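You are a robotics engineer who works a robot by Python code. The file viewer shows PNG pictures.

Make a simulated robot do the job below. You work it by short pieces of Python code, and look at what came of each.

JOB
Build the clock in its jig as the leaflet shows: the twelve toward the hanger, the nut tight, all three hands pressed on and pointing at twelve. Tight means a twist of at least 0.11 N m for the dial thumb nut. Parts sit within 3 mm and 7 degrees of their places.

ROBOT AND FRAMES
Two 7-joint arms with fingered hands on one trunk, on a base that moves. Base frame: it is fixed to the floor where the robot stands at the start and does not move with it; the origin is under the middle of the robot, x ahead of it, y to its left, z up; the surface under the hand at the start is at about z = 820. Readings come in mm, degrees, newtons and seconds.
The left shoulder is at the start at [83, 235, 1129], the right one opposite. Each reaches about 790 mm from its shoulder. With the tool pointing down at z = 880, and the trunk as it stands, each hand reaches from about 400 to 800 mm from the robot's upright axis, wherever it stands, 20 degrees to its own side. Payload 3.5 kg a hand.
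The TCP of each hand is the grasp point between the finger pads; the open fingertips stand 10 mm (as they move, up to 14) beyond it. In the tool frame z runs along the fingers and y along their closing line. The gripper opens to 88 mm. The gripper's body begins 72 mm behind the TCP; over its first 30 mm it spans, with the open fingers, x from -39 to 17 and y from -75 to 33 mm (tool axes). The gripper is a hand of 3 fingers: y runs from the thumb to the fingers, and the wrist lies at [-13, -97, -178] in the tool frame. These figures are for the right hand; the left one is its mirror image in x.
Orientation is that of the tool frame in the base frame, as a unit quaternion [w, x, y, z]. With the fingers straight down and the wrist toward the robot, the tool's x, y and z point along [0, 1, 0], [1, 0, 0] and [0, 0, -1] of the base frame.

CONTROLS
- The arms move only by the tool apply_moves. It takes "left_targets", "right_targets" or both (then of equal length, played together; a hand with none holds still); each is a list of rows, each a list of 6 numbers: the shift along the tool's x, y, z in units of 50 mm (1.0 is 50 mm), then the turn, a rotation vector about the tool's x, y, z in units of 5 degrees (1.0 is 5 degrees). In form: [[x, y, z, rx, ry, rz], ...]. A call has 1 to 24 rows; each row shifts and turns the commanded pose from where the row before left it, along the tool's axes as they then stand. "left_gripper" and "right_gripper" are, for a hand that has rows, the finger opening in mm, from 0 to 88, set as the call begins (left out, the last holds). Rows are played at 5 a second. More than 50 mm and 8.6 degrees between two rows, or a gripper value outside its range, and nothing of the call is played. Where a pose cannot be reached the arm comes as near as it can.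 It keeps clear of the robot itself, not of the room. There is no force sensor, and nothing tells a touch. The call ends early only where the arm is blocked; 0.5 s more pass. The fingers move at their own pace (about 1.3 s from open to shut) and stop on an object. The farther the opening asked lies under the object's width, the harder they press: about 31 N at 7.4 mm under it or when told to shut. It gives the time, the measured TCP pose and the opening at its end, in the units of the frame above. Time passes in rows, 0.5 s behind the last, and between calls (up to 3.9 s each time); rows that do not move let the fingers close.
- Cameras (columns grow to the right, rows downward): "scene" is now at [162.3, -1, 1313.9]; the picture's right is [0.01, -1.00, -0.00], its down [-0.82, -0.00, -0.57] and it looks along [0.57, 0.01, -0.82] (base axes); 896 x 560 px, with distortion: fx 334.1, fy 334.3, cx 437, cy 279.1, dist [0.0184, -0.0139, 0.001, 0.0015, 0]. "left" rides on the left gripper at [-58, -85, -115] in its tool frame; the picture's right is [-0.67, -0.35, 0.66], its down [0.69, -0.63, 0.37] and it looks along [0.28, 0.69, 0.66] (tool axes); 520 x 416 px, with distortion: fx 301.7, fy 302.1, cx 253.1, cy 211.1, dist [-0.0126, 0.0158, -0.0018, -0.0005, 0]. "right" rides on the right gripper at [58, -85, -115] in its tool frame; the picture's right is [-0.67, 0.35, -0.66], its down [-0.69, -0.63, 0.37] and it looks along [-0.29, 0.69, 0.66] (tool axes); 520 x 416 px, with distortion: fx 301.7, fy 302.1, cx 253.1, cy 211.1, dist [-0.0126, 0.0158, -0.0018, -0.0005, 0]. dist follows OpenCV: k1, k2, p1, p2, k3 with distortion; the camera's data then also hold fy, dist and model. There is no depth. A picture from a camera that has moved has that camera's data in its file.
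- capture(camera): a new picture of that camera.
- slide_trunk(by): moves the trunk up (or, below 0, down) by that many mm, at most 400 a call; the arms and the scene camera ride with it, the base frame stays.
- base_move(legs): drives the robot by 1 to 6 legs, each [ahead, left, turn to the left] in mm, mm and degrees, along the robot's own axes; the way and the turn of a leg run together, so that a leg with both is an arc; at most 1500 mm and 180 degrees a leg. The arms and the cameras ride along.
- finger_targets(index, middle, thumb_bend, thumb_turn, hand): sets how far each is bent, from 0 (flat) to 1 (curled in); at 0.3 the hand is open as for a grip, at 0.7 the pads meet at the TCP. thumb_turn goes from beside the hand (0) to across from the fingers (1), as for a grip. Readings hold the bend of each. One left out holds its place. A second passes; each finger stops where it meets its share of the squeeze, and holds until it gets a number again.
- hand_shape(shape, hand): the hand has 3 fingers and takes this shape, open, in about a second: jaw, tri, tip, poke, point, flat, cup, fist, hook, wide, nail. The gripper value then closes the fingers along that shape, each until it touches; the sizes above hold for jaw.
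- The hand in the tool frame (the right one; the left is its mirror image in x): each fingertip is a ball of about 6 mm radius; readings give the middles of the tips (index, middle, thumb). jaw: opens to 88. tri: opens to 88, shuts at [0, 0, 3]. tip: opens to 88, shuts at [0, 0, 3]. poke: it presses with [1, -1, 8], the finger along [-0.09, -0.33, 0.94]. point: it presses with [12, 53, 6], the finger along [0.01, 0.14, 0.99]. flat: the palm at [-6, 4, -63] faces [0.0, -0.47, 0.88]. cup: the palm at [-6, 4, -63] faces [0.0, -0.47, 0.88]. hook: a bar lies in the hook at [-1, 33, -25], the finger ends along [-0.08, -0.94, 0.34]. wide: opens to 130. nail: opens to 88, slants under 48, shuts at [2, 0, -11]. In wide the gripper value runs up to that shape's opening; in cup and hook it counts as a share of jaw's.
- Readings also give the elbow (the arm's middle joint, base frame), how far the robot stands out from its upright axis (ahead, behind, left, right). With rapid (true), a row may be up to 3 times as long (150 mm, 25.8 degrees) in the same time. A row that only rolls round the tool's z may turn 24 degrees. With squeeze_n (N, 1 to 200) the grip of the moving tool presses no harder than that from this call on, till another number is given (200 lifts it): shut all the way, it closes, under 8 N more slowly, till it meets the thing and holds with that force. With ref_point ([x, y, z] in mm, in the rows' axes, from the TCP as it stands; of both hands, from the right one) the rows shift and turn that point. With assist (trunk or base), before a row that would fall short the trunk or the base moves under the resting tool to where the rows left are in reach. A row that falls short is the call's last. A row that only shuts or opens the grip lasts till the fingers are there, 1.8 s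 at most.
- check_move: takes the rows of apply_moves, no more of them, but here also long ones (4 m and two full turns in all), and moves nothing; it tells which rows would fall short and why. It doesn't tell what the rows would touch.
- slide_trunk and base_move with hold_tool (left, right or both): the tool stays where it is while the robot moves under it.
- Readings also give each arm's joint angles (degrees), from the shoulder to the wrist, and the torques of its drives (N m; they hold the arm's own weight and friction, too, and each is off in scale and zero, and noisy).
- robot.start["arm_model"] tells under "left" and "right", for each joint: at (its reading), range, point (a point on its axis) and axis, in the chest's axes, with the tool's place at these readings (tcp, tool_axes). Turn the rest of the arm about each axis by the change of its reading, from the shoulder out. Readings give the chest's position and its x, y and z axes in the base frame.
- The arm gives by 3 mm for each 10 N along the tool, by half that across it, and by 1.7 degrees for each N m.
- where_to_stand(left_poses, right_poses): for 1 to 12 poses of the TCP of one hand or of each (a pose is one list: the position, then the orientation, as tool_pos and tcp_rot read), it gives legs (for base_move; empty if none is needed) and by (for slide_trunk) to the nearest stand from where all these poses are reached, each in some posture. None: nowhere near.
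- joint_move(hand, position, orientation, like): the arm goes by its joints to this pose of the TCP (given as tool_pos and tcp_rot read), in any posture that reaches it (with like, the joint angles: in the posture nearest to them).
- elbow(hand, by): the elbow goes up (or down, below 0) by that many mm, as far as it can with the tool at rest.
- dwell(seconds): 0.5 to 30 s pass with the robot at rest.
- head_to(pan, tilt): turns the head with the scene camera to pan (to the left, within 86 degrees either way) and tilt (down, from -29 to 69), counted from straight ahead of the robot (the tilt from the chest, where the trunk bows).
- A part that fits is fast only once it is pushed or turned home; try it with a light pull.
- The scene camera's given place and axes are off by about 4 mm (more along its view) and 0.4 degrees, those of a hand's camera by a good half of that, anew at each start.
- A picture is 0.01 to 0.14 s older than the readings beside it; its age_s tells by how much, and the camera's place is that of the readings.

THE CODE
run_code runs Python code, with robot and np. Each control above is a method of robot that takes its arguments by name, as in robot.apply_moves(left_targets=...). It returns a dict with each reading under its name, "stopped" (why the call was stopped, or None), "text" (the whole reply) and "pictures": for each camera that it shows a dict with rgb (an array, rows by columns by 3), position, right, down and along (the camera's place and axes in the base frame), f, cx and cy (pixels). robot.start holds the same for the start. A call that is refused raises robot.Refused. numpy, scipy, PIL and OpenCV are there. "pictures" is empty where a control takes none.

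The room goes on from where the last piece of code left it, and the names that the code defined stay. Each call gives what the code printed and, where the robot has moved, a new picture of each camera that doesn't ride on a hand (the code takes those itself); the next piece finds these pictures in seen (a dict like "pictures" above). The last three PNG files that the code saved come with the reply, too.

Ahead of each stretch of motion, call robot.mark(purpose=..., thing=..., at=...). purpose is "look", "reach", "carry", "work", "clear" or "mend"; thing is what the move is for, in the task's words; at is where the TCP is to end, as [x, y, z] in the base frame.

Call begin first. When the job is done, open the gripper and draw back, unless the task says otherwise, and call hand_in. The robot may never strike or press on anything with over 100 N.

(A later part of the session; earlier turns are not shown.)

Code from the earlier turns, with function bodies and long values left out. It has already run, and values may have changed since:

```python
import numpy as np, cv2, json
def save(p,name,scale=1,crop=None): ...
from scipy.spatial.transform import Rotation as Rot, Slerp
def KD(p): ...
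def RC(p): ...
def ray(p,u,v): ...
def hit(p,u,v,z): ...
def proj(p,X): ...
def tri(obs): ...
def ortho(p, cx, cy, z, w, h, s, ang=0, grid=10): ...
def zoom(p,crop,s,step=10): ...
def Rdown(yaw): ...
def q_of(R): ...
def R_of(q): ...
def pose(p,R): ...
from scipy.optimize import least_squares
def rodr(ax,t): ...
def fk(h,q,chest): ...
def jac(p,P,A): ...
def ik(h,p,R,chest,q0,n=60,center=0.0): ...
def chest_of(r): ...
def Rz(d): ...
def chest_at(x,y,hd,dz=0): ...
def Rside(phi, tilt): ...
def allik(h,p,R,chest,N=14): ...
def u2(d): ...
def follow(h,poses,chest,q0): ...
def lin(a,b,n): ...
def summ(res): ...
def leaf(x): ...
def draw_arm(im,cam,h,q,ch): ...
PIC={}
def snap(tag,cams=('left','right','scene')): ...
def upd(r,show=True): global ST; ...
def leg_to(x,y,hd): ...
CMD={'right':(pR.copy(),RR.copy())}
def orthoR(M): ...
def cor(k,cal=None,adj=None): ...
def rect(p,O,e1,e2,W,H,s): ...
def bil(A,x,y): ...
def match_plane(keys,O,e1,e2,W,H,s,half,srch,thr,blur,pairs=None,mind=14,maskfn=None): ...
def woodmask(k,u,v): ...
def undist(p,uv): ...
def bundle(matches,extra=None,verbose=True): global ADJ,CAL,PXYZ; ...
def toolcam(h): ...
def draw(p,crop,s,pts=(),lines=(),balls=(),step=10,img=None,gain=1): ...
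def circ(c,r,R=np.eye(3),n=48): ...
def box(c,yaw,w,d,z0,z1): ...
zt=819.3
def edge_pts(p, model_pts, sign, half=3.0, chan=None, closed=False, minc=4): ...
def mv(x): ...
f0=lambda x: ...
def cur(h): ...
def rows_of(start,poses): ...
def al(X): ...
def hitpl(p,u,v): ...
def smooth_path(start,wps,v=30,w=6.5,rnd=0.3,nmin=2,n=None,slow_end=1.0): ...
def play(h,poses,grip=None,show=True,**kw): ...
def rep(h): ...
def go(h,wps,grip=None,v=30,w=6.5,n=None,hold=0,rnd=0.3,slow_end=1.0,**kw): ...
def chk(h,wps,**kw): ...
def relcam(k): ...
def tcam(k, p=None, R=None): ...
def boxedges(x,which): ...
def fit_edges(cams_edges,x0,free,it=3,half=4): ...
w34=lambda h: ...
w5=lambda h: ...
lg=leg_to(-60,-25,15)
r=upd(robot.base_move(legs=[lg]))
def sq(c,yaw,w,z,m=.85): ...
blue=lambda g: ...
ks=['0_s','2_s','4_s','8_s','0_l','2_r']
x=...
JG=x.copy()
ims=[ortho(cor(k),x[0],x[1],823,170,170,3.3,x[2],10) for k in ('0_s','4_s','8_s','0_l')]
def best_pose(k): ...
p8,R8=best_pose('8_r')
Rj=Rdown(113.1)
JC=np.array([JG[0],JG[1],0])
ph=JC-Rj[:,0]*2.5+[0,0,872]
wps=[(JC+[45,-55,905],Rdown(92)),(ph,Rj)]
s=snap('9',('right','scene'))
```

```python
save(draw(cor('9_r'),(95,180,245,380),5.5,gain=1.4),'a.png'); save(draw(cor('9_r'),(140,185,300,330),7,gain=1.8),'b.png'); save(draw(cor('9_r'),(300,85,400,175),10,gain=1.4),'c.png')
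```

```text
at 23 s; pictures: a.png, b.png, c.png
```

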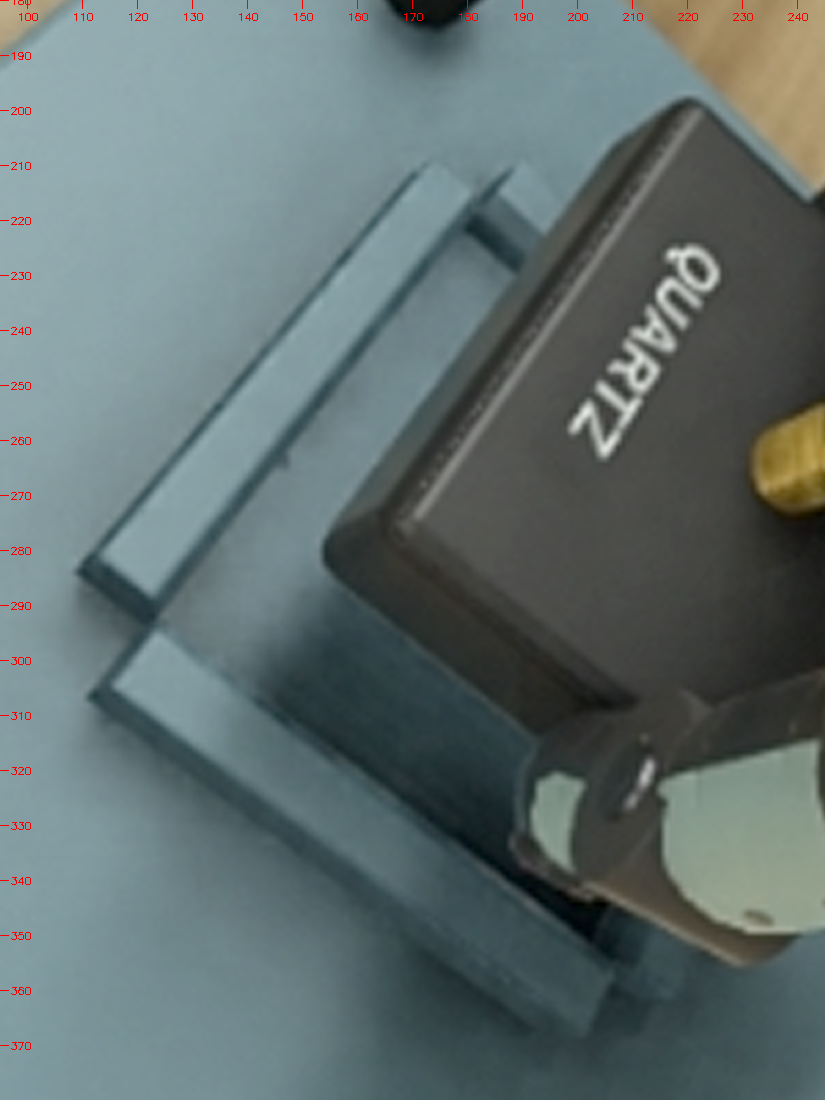

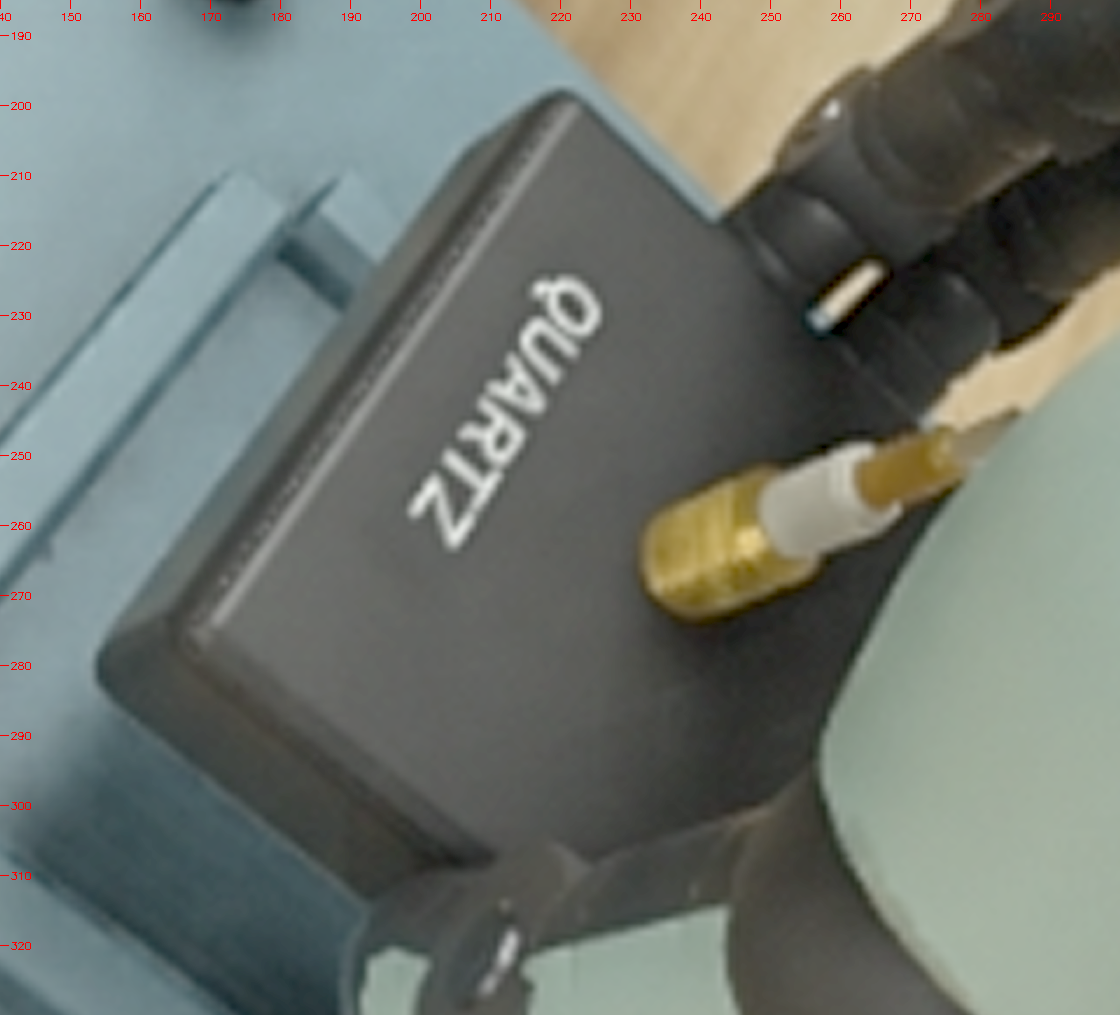

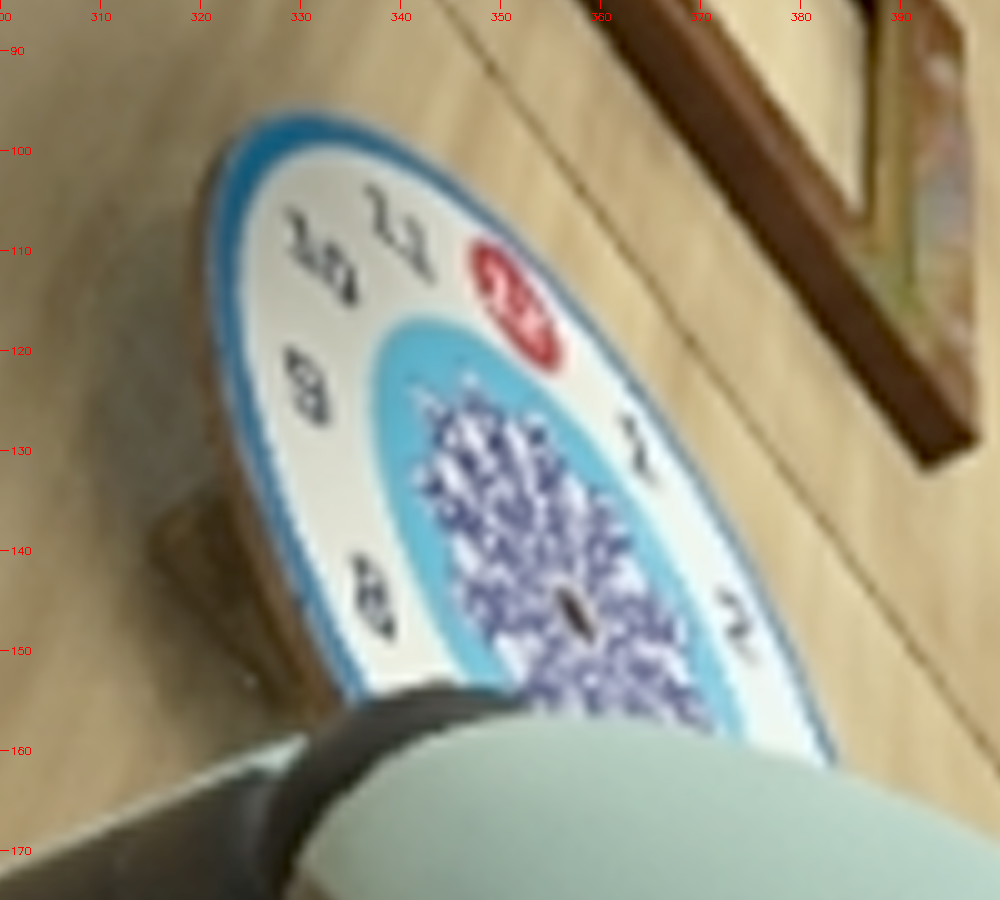

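```python
p9,R9=best_pose('9_r'); print(p9-CMD['right'][0],np.degrees(Rot.from_matrix(R9@CMD['right'][1].T).as_rotvec()))
c9=tcam('9_r',p9,R9)
def jp(x,a,l,z): return np.array([x[0],x[1],z])+Rz(x[2])@[a,l,0]
def wall(x):
    zt_,hi,hl,ww,zp=x[3:8]
    return [jp(x,-hi-ww,-hl,zt_),jp(x,-hi,-hl,zt_),jp(x,-hi-ww,hl,zt_),jp(x,-hi,hl,zt_),jp(x,-hi-ww,-hl,zp),jp(x,-hl,-hi,zt_),jp(x,-hl,-hi-ww,zt_),jp(x,-hl,-hi-ww,zp),jp(x,hl,-hi,zt_),jp(x,hl,-hi-ww,zt_),jp(x,-hl,hi,zt_),jp(x,-hl,hi+ww,zt_),jp(x,-hl,hi,zp)]
uvw=np.array([(112.8,281.3),(122.7,289),(173,209.3),(181,215),(108.5,284),(123.7,293.5),(115,304),(111,306.5),(206.5,355.5),(201,368),(182,216.7),(190,209.3),(179.3,221)])
E=sq(JG[:2],JG[2],150,824.5); ob=[edge_pts(c9,e,0,5,chan=blue) for e in E]; print([len(o) for o in ob])
ob[3]=[o for o in ob[3] if o[0]<14]; ob[0]=[o for o in ob[0] if o[1][1]>365 and o[1][0]<275]
def f(x):
    E=sq(x[:2],x[2],150,x[7]); out=[]
    for j in range(4):
        uv=proj(c9,E[j]); out+=[(uv[i]-P)@n*.5 for i,P,n in ob[j]]
    return np.r_[(proj(c9,wall(x))-uvw).ravel(),out]
s=least_squares(f,[473,-56.5,23.1,830,29,28,6,824],loss='soft_l1',f_scale=.4); print(s.x,np.sqrt(np.mean(s.fun**2))); PK=s.x
# held movement: rounded box silhouette + shaft
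def shaft_sil(cam,c,ax,r,z0,z1,n=8):
    out=[]
    for sg in(1,-1):
        pts=[]
        for z in np.linspace(z0,z1,n):
            X=c+ax*z; d=X-cam['position']; nn=np.cross(ax,d); nn/=np.linalg.norm(nn); pts.append(X+sg*r*nn)
        out.append(np.array(pts))
    return out
def held(x):
    R=Rot.from_rotvec(np.radians([x[6],x[7],0])).as_matrix()@Rz(x[3]); c=np.array(x[:3]); w=x[4]/2; h=x[5]; k=0.6
    P=lambda a,b,z:c+R@[a,b,z]
    Ed=[lin(P(-w+k,-w*.8,k),P(-w+k,w*.8,k),20),lin(P(-w*.8,-w+k,k),P(-w*.1,-w+k,k),20),lin(P(-w*.85,w-k,h-k),P(-w*.3,w-k,h-k),20)]
    return [np.array(e) for e in Ed]+shaft_sil(c9,c+R@[0,0,h],R[:,2],4,1.5,9)+shaft_sil(c9,c+R@[0,0,h],R[:,2],3,13,19)
x0=np.r_[p9[:2]+R9[:2,0]*2.5,p9[2]-13.6,23.1,55,15,0,0]
xh,e,n=fit_edges([(c9,held,0)],x0,[0,1,3,4],half=4); print(x0,xh,e,n)
save(draw(c9,(100,185,300,375),5.5,lines=held(xh)+box(xh[:2],xh[3],xh[4],xh[4],xh[2],xh[2]+xh[5]),pts=wall(PK),gain=1.6),'a.png')
```

```text
[-0.76 -0.88 -0.43] [ 0.24  0.03 -0.24]
[8, 7, 25, 20]
[473.28 -55.92  23.14 832.    29.83  28.33   6.44 824.74] 0.43166328574473506
[472.09 -57.38 857.97  23.1   55.    15.     0.     0.  ] [473.8  -56.91 857.97  22.89  55.15  15.     0.     0.  ] 0.21690470857359542 92
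at 23 s; pictures: a.png
```

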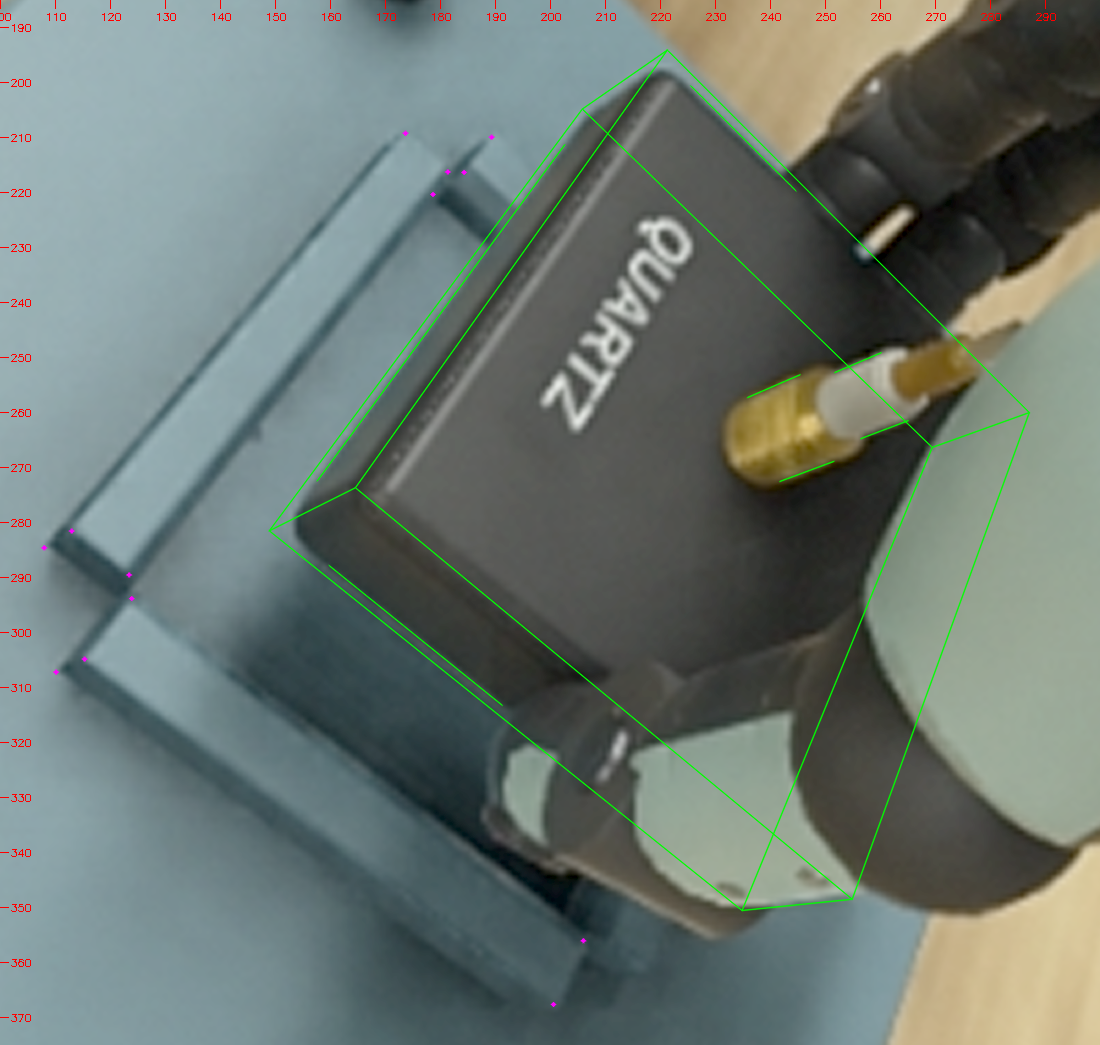

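```python
pp=CMD['right'][0]+[-0.5,1.0,0]; pp[2]=842.6; Rp=Rdown(113.35)
go('right',[(pp+[0,0,12],Rp),(pp,Rp)],v=7)
s=snap('10',('right','scene')); p,R=best_pose('10_r'); print(p-CMD['right'][0]); c=tcam('10_r',p,R)
save(draw(c,(110,165,310,385),5,pts=wall(PK),gain=1.6),'a.png')
```

```text
t 24.9 right tcp [473.7 -55.5 845.1] err [-0.95 -0.97  2.5 ] rot err [0.   0.   0.19] w 47.6 
   tips [[3.6, 31.1, 2.4], [-8.7, 31.1, 3.1], [0.1, -32.4, 3.0]] bend [0.47, 0.47, 0.51, 1.0] 
   q [56.4, 52.7, -42.2, 89.2, 126.7, -90.6, -34.7] tq [11.09, 6.05, 4.48, 1.05, -0.05, -0.04, 0.01] elbow [333.8, -357.4, 1012.5]
[-1.06 -0.11  2.14]
at 25 s; pictures: scene, a.png
```

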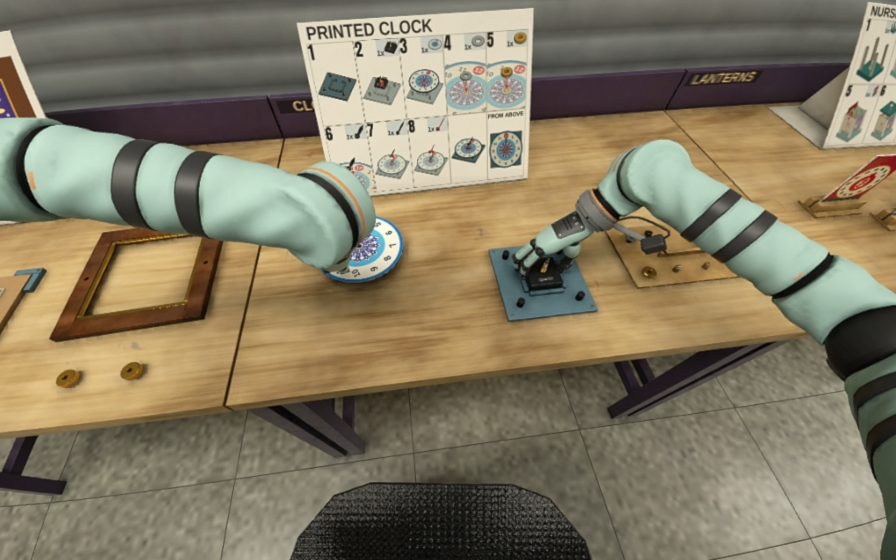

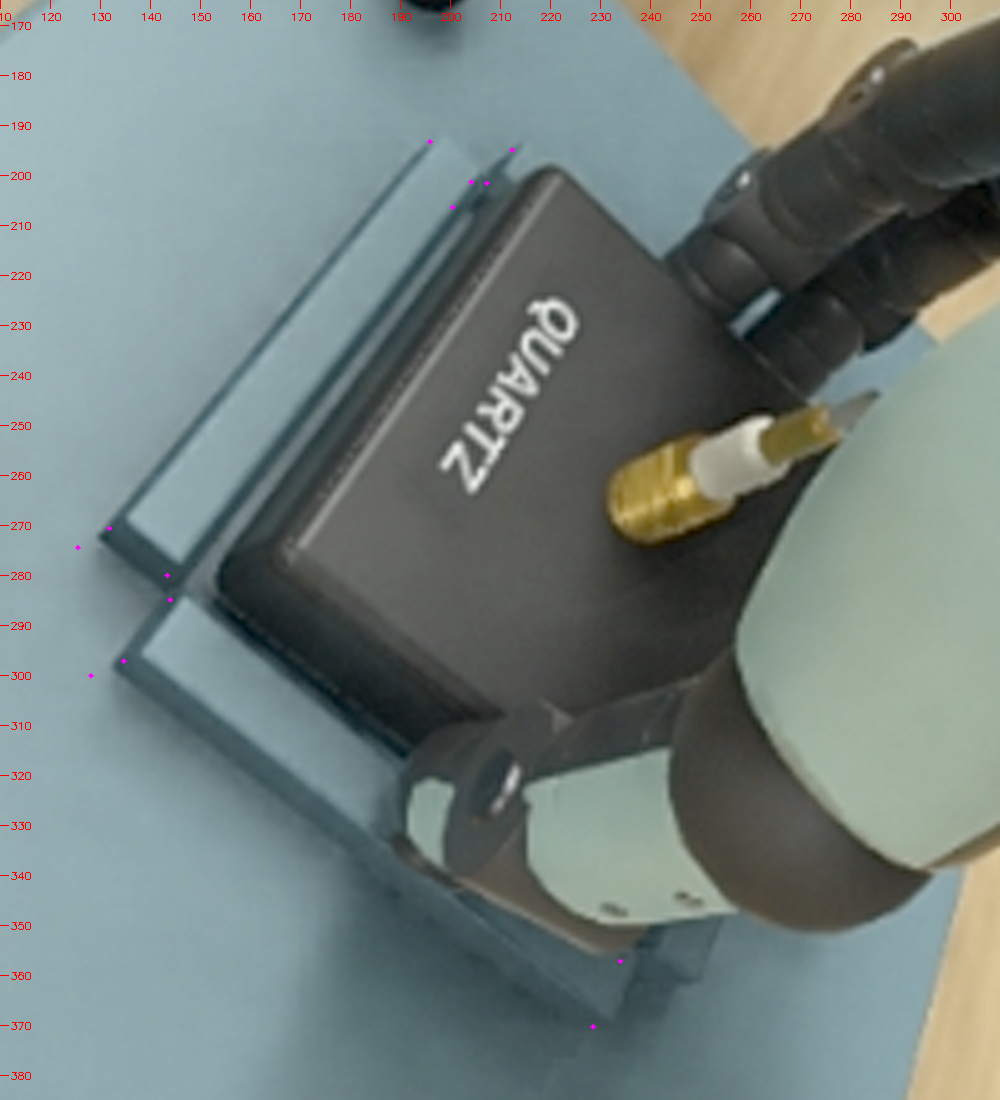

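```python
uv10=np.array([(135,269),(146,277.7),(199,192.5),(129.3,272.5),(147.3,284),(138,295.5),(132.3,297.8),(232.3,368.7),(214.5,193)])
W=np.array(wall(PK))[[0,1,2,4,5,6,7,9,11]]
def f(d): return (proj(tcam('10_r',CMD['right'][0]+d,R),W)-uv10).ravel()
s=least_squares(f,np.zeros(3)); print(s.x,np.sqrt(np.mean(s.fun**2)))
r=robot.capture(camera='right'); print(r['text'],r['pictures']['right']['position'],PIC['10_r']['position'])
print(robot.check_move(right_targets=[[0,0,0,0,0,0]])['text'])
```

```text
[-1.11 -1.18  0.78] 0.49164553347318524
taken [ 453.9 -155.1  959.6] [ 453.9 -155.1  959.6]
every row is in reach
right fingertips at the last pose, as now bent (base frame): [[458.0, -29.0, 839.0], [470.0, -23.0, 839.0], [486.0, -85.0, 840.0]]
at 25 s; pictures: scene
```

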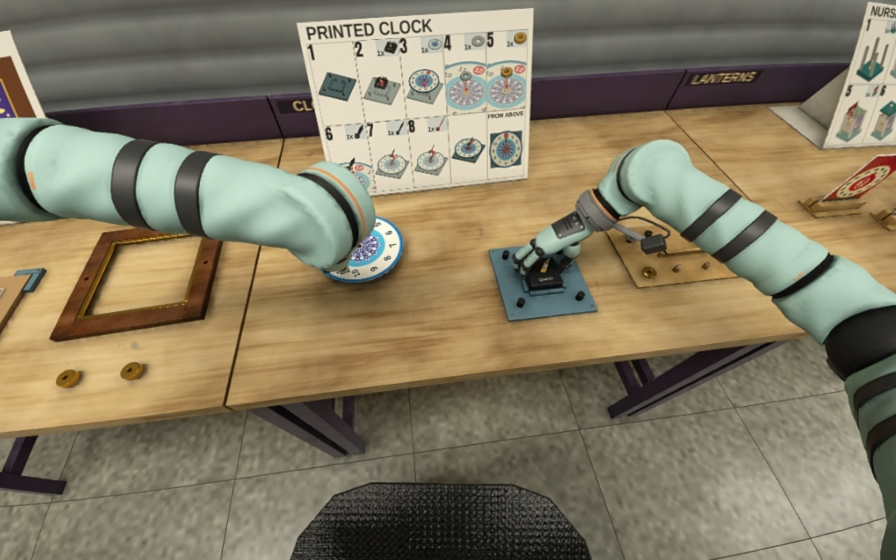

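```python
robot.mark(purpose='clear',thing='movement',at=[480,-75,905])
play('right',[CMD['right']]*2,grip=64)
s=snap('11',('right',)); c=tcam('11_r',CMD['right'][0]+[-1,-1,0],CMD['right'][1])
save(draw(c,(110,165,310,385),5,pts=wall(PK),lines=box(PK[:2],PK[2],55,55,PK[7],PK[7]+15),gain=1.6),'a.png')
```

```text
t 26.6 right tcp [474.7 -56.4 843.7] err [ 0.05 -1.87  1.1 ] rot err [0.11 0.02 0.19] w 59.0 
   tips [[5.1, 35.1, 4.2], [-8.2, 36.7, 2.6], [-0.4, -34.4, 2.9]] bend [0.43, 0.42, 0.44, 0.99] 
   q [56.2, 52.6, -42.2, 89.2, 126.7, -90.6, -34.8] tq [11.7, 6.46, 5.08, 1.72, 0.33, 0.21, 0.02] elbow [330.8, -357.7, 1010.7]
at 27 s; pictures: scene, a.png
```

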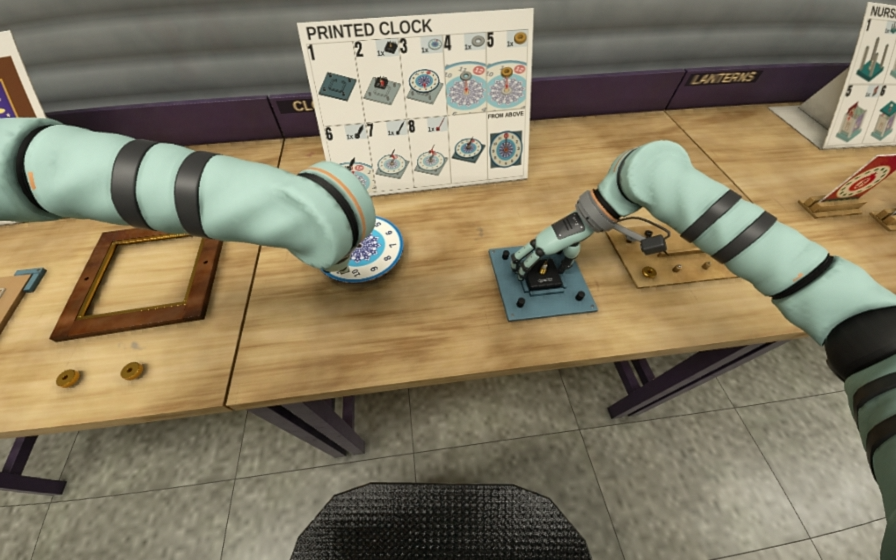

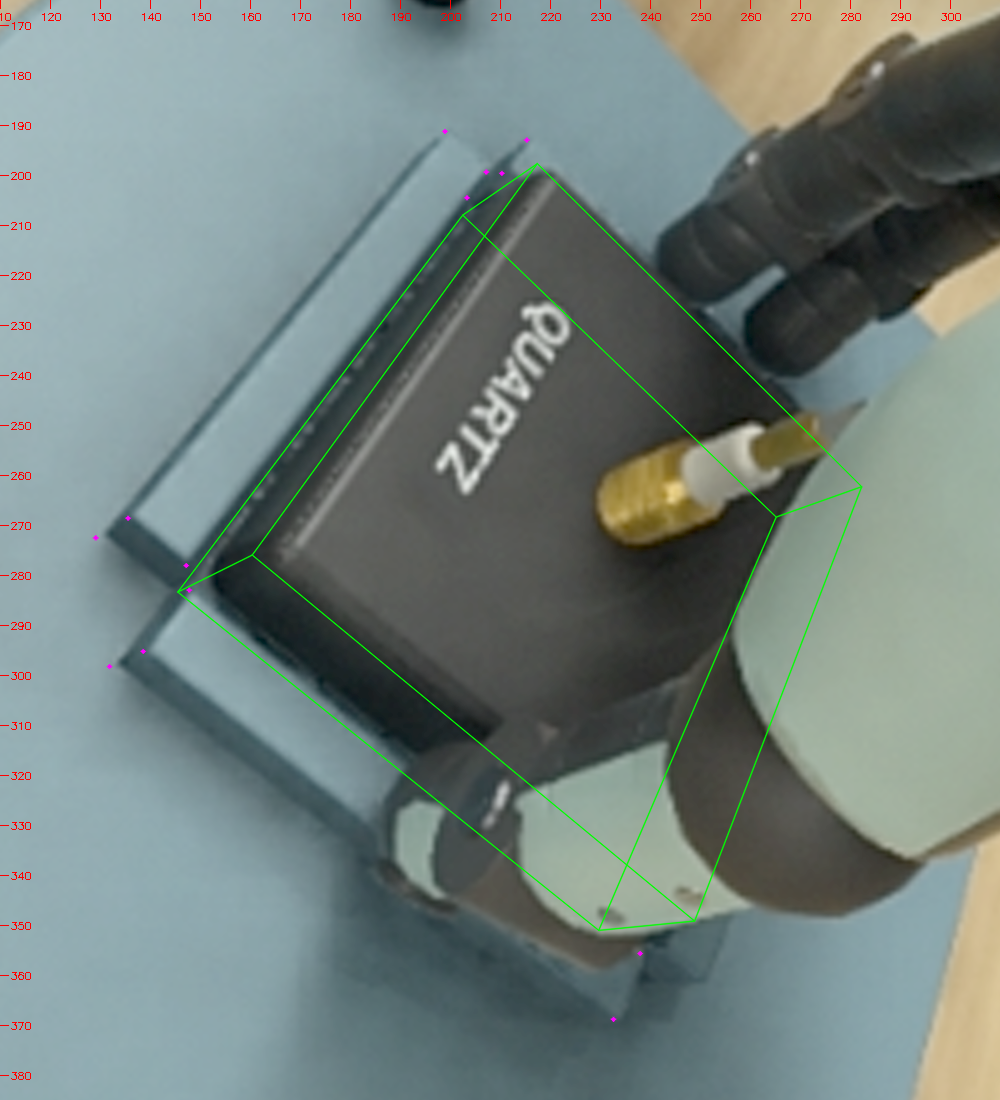

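```python
p,R=CMD['right']
go('right',[(p+[0,0,40],R),(p+[6,-14,58],R)],v=20,grip=64)
s=snap('12',('right','scene')); p12,R12=best_pose('12_r'); print(p12-CMD['right'][0]); c12=tcam('12_r',p12,R12)
save(draw(c12,(100,175,260,365),5.5,pts=wall(PK),gain=1.7),'a.png'); save(zoom(s['scene'],(480,230,610,330),8),'b.png')
```

```text
t 28.2 right tcp [480.2 -69.  899.3] err [-0.45 -0.47 -1.3 ] rot err [0.11 0.02 0.19] w 65.5 
   tips [[5.3, 37.8, 4.6], [-8.9, 37.9, 2.4], [-0.3, -38.4, 2.5]] bend [0.41, 0.41, 0.4, 0.99] 
   q [60.9, 57.7, -41.1, 91.3, 134.3, -95.1, -30.6] tq [13.26, 6.65, 5.73, 0.92, 0.34, 0.19, 0.0] elbow [341.3, -370.8, 1047.5]
[-0.84 -0.73 -0.55]
at 28 s; pictures: scene, a.png, b.png
```

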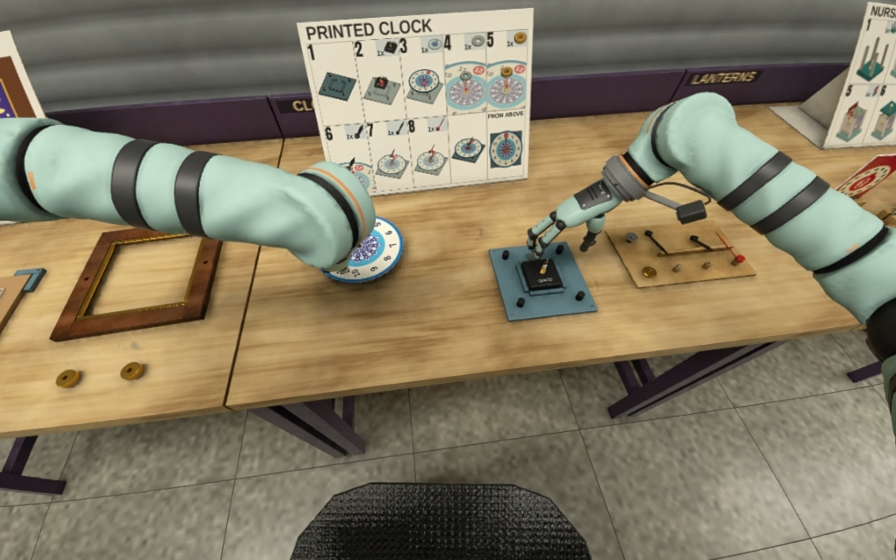

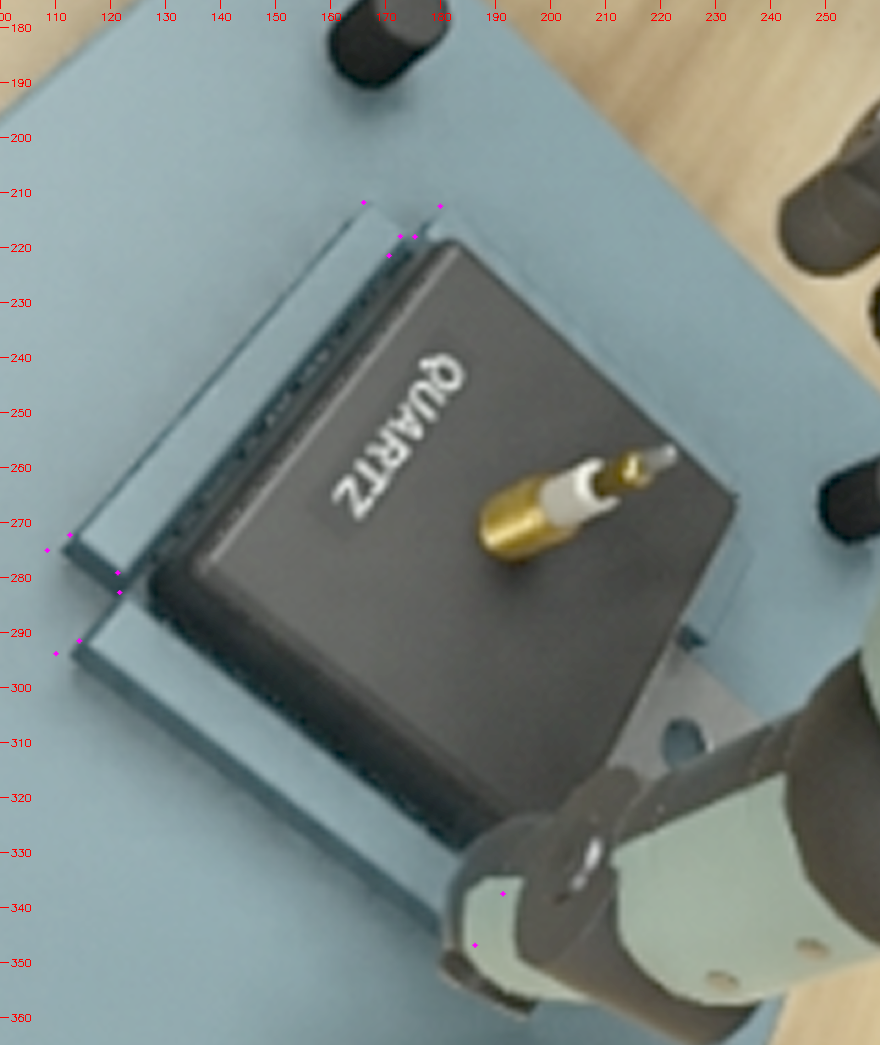

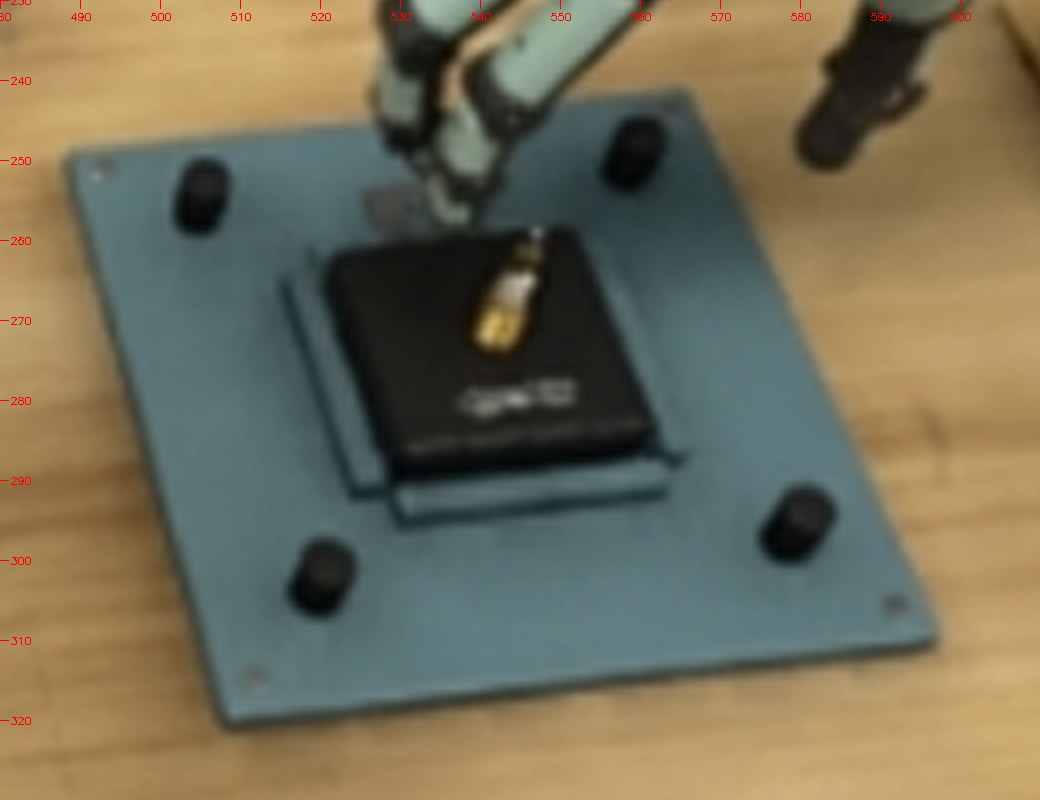

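```python
save(np.vstack([np.hstack([draw(cor('9_r'),(155,125,215,195),7,gain=1.5),draw(cor('9_r'),(25,265,85,335),7,gain=1.5)]),np.hstack([draw(cor('12_r'),(140,130,200,200),7,gain=1.5),draw(cor('12_r'),(25,245,85,315),7,gain=1.5)])]),'a.png'); save(PIC['12_r'],'r.png',2)
save(draw(c12,(180,245,230,285),20,gain=1.3,step=5),'b.png')
```

```text
at 28 s; pictures: a.png, r.png, b.png
```

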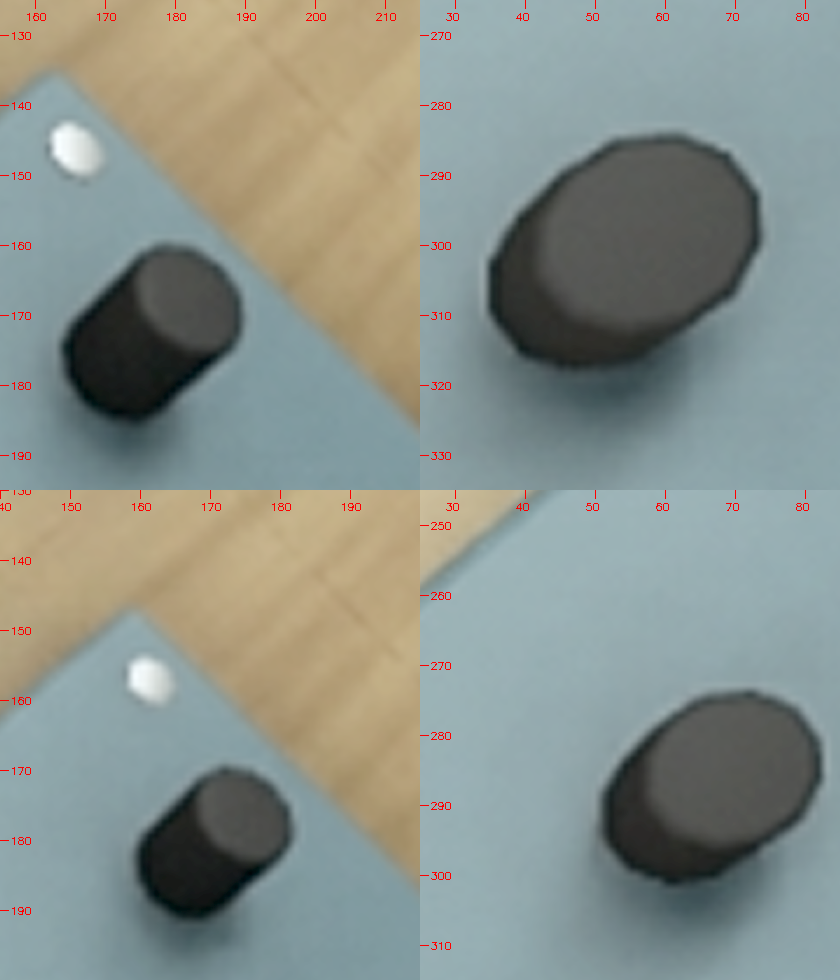

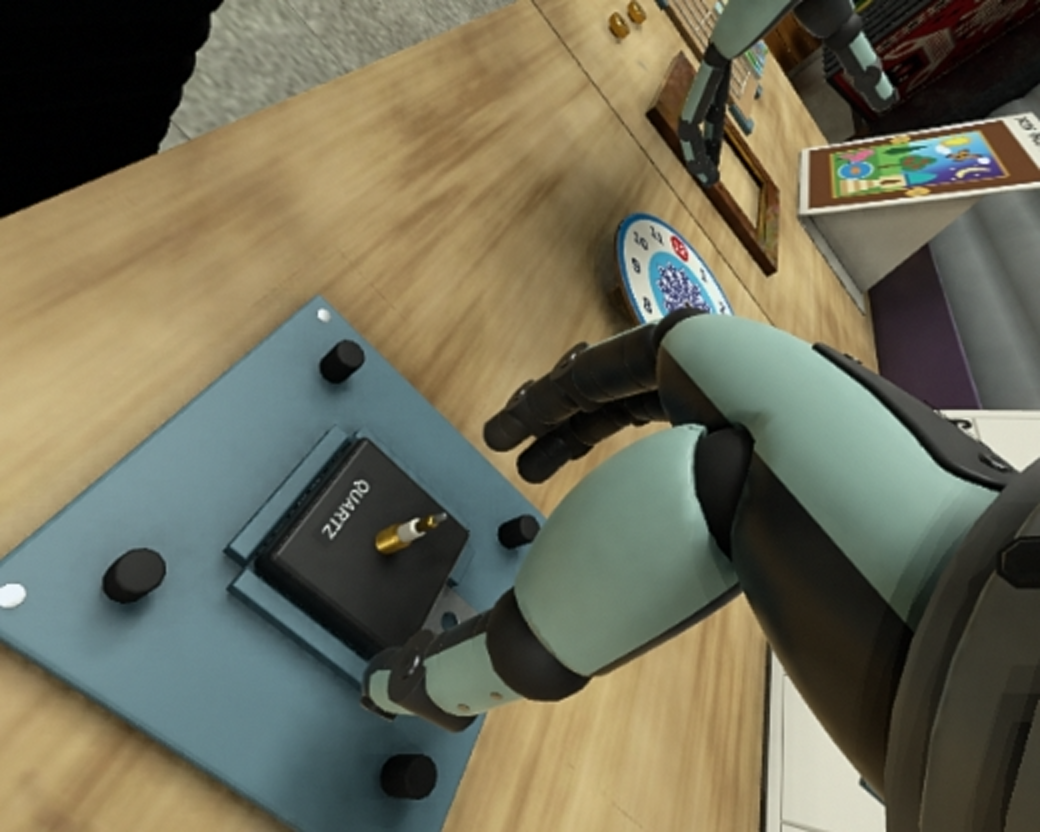

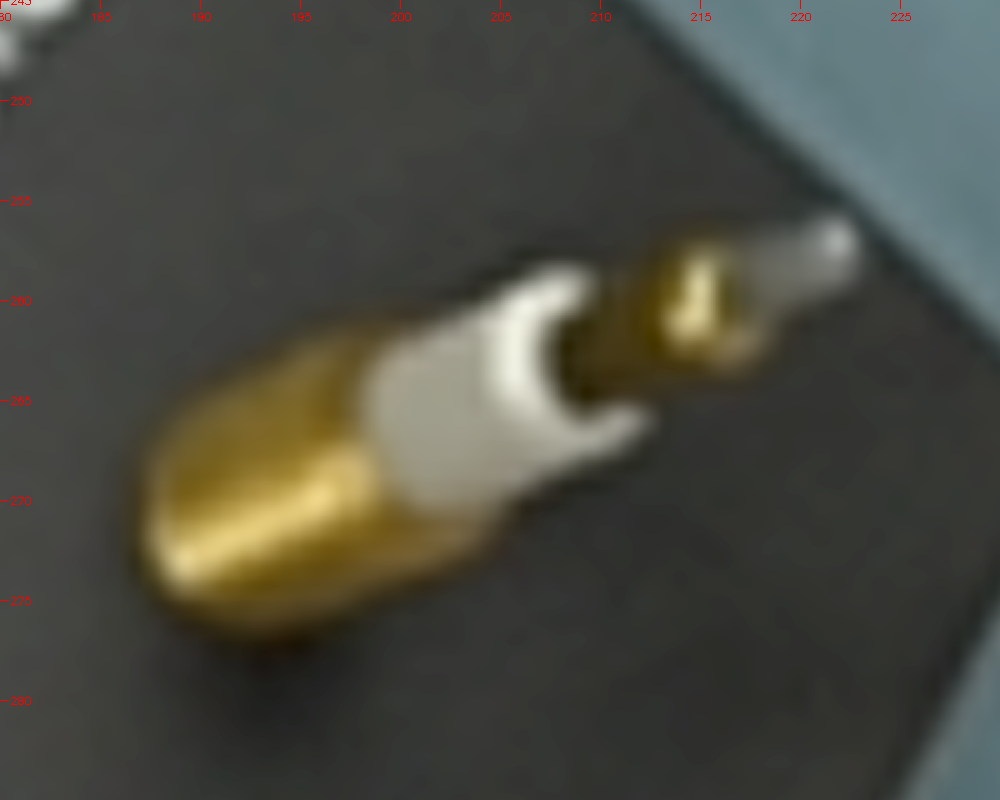

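```python
def arc(c,r,z,a0,a1,n=14): 
    t=np.radians(np.linspace(a0,a1,n)); return np.c_[c[0]+r*np.cos(t),c[1]+r*np.sin(t),np.full(n,z)]
def azim(cam,c): d=np.array(c[:2])-cam['position'][:2]; return np.degrees(np.arctan2(d[1],d[0]))
def cyl_sil(cam,c,r,z0,z1):
    a=azim(cam,c); return [arc(c,r,z1,a-85,a+85),arc(c,r,z0,a+95,a+265)]
def multi_fit(pics,model,x0,free,halfs=(4,2.5,2),prior=None,sp=.7,sr=.1,fixed=(),verbose=True):
    # pics: {key:(p,R)} tool poses or None for the scene camera; model(x,cam,key)-> list of (polyline,chan,sign)
    x=np.array(x0,float); ks=list(pics); D=np.zeros((len(ks),6))
    def cam(i,d):
        k=ks[i]
        if pics[k] is None:
            o=cor(k); R=Rot.from_rotvec(np.radians(d[3:])).as_matrix(); o['position']=o['position']+d[:3]
            for a in('right','down','along'): o[a]=R@o[a]
            return o
        return tcam(k,pics[k][0]+d[:3],Rot.from_rotvec(np.radians(d[3:])).as_matrix()@pics[k][1])
    for half in halfs:
        obs=[]
        for i,k in enumerate(ks):
            c=cam(i,D[i]); obs.append([edge_pts(c,E,sg,half,chan=ch) for E,ch,sg in model(x,c,k)])
        def f(y,split=False):
            xx=x.copy(); xx[free]=y[:len(free)]; DD=y[len(free):].reshape(-1,6); out=[]
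            for i,k in enumerate(ks):
                c=cam(i,DD[i]); M=model(xx,c,k); idx=[(j,e) for j,e in enumerate(obs[i]) if e]
                X=np.concatenate([M[j][0][[o[0] for o in e]] for j,e in idx]); P=np.concatenate([[o[1] for o in e] for j,e in idx]); N=np.concatenate([[o[2] for o in e] for j,e in idx])
                r=((proj(c,X)-P)*N).sum(1); out.append(r/np.sqrt(np.sqrt(1+(r/.4)**2))/.5)
            if split: return out
            w=np.array([[1/.01]*6 if k in fixed else [1/sp]*3+[1/sr]*3 for k in ks])
            return np.concatenate(out+[(DD*w).ravel(),prior(xx) if prior else []])
        s=least_squares(f,np.r_[x[free],D.ravel()],method='lm'); x[free]=s.x[:len(free)]; D=s.x[len(free):].reshape(-1,6)
    sd=np.sqrt(np.diag(np.linalg.pinv(s.jac.T@s.jac)))[:len(free)]
    if verbose:
        print('x',x,'\nsd',sd)
        for k,d,o in zip(ks,D,f(s.x,True)): print('  ',k,d,len(o),'rms px',round(float(np.sqrt(np.mean(o**2))*.5),2))
    return x,{k:cam(i,D[i]) for i,k in enumerate(ks)},dict(zip(ks,D))
def jigmodel(x,cam,k):
    # x: cx,cy,yaw,zplate,W,postoff,postr,postz
    out=[]; E=sq(x[:2],x[2],x[4],x[3],.9)
    if k[-1]=='r':
        out+=[(E[2],blue,0),(E[3][:11],blue,0)]
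        if k=='12_r': out+=[(E[0][-6:],blue,0)]
        posts=[(-1,1),(-1,-1)]+([(1,-1)] if k=='12_r' else [])
    else: out+=[(e,blue,0) for e in E]; posts=[(-1,1),(-1,-1),(1,-1),(1,1)]
    for a,l in posts: out+=[(e,None,0) for e in cyl_sil(cam,jp(x,a*x[5],l*x[5],0),x[6],x[3],x[7])]
    return out
pics={k:best_pose(k) for k in('9_r','10_r','11_r','12_r')}; pics.update({'8_s':None,'4_s':None,'0_s':None})
JX,JCam,JD=multi_fit(pics,jigmodel,[473.2,-56,23.1,824.7,150,51,5.8,840.5],list(range(8)))
c12=JCam['12_r']
def mvmodel(x,cam,k):
    # x: cx,cy,ztop,yaw,w,rx,ry
    R=Rot.from_rotvec(np.radians([x[5],x[6],0])).as_matrix()@Rz(x[3]); c=np.array(x[:3]); w=x[4]/2-.6; P=lambda a,b,z:c+R@[a,b,z]
    Ed=[lin(P(-w*.85,w,-.6),P(w*.85,w,-.6),20),lin(P(w,w*.85,-.6),P(w,-w*.1,-.6),20)]
    return [(np.array(e),None,0) for e in Ed+shaft_sil(cam,c,R[:,2],4,1,9)+shaft_sil(cam,c,R[:,2],3,13,19)]
save(draw(c12,(115,205,245,335),8,lines=box(JX[:2],JX[2],55,55,JX[3],JX[7]),pts=[[JX[0],JX[1],JX[7]+z] for z in range(0,40,5)],gain=1.5),'a.png')
for uv in [(221.8,257.2)]:
    o,d=ray(c12,*uv); t=np.linalg.lstsq(d[:2,None],JX[:2]-o[:2],rcond=None)[0][0]; print('tip nearest to the jig axis',o+t*d)
```

```text
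x [473.64 -55.21  23.26 824.89 150.57  50.3    5.51 841.1 ] 
sd [0.34 0.32 0.05 0.47 0.21 0.07 0.03 0.46]
   9_r [0.16 0.12 0.49 0.09 0.05 0.02] 92 rms px 0.3
   10_r [ 0.02 -1.2  -0.17  0.04  0.03 -0.04] 93 rms px 0.3
   11_r [-0.15 -0.03 -0.13  0.02  0.02 -0.07] 93 rms px 0.32
   12_r [-0.44 -0.68  0.6   0.05  0.01 -0.03] 125 rms px 0.27
   8_s [-0.03  0.51 -0.11 -0.01  0.02  0.09] 232 rms px 0.33
   4_s [ 0.4   0.81 -0.6   0.07 -0.03  0.13] 232 rms px 0.31
   0_s [ 0.03  0.47 -0.09 -0.01  0.    0.11] 232 rms px 0.31
tip nearest to the jig axis [473.49 -55.19 876.23]
at 28 s; pictures: a.png
```

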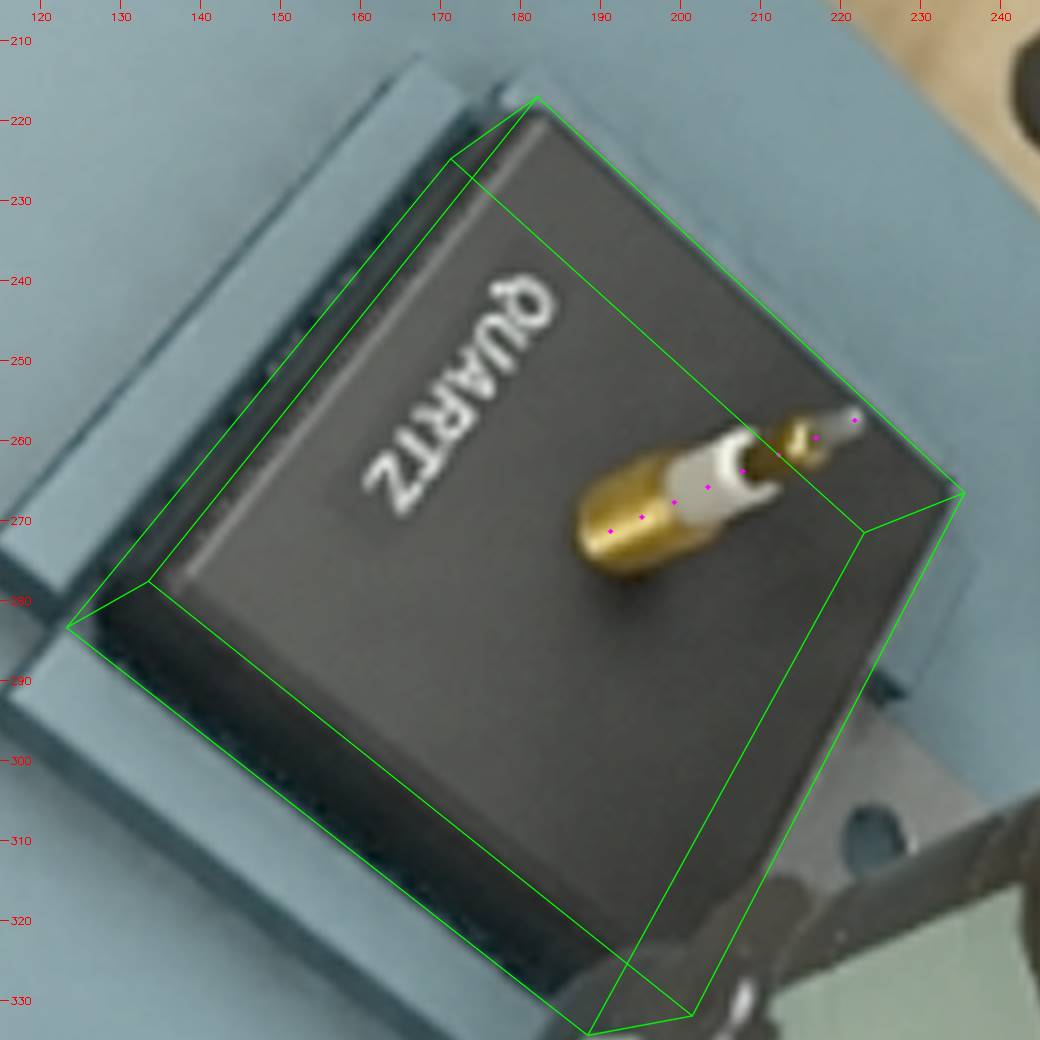

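```python
SH=np.array([JX[0],JX[1]]); ZM=JX[7]; JYAW=JX[2]
red=lambda g:g[...,0]; 
def dialmodel(x,cam,k):
    # cx,cy,z,r_ring_inner,r_cyan,a12,r12,rad12
    rngs={'1_l':(-85,100),'8_l':(60,205),'9_r':(100,255),'12_r':(115,240),'0_s':(0,350),'2_s':(0,350),'4_s':(0,350),'2_l':(5,45)}[k]
    out=[(arc(x,x[3],x[2],*rngs,n=50),red,0)]
    if k!='2_l': out+=[(arc(x,x[4],x[2],*rngs,n=40),red,0)]
    if k in('8_l','0_s','2_s','4_s','9_r'): out+=[(arc(x[:2]+x[6]*u2(x[5])[:2],x[7],x[2],0,345,24),lambda g:g[...,1],0)]
    return out
save(np.hstack([ortho(cor('8_l'),443.6,267.4,841.6,180,180,3,0),ortho(cor('1_l'),443.6,267.4,841.6,180,180,3,0)]),'b.png')
pics={k:best_pose(k) for k in('1_l','8_l','9_r','12_r')}; pics.update({'2_s':None,'4_s':None,'0_s':None})
for k in('9_r','12_r'): pics[k]=(pics[k][0]+JD[k][:3],pics[k][1])
DX,DCam,DD=multi_fit(pics,dialmodel,[443.6,267.4,841.6,74,47,138,60,11],list(range(8)),halfs=(3,2,1.5))
save(np.hstack([draw(DCam['8_l'],(160,145,350,310),3.5,lines=[m[0] for m in dialmodel(DX,None,'8_l')]),draw(DCam['9_r'],(305,85,390,180),6.08,lines=[m[0] for m in dialmodel(DX,None,'9_r')])[:577]]),'a.png')
print('block corner',hit(DCam['9_r'],314,139.3,zt),hit(DCam['9_r'],329,158.5,zt),hit(DCam['9_r'],321.5,133.5,zt+10))
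```

```text
x [443.78 267.69 841.31  73.61  46.67 138.05  60.52  11.28] 
sd [0.42 0.48 0.55 0.12 0.09 0.14 0.15 0.08]
   1_l [-0.21  0.19  0.07  0.01  0.    0.  ] 85 rms px 0.1
   8_l [-0.72 -0.46 -0.1  -0.01  0.01 -0.02] 105 rms px 0.17
   9_r [ 0.18  0.05  0.08  0.02 -0.01 -0.02] 114 rms px 0.15
   12_r [ 0.58  0.07  0.    0.02 -0.02 -0.07] 90 rms px 0.12
   2_s [-0.26 -0.17  0.21  0.01  0.01 -0.  ] 114 rms px 0.13
   4_s [ 0.44  0.4  -0.33  0.   -0.01 -0.  ] 114 rms px 0.13
   0_s [-0.02 -0.07  0.07 -0.   -0.    0.  ] 114 rms px 0.12
block corner [409.88 205.85 819.3 ] [440.15 217.22 819.3 ] [408.34 211.37 829.3 ]
at 28 s; pictures: b.png, a.png
```

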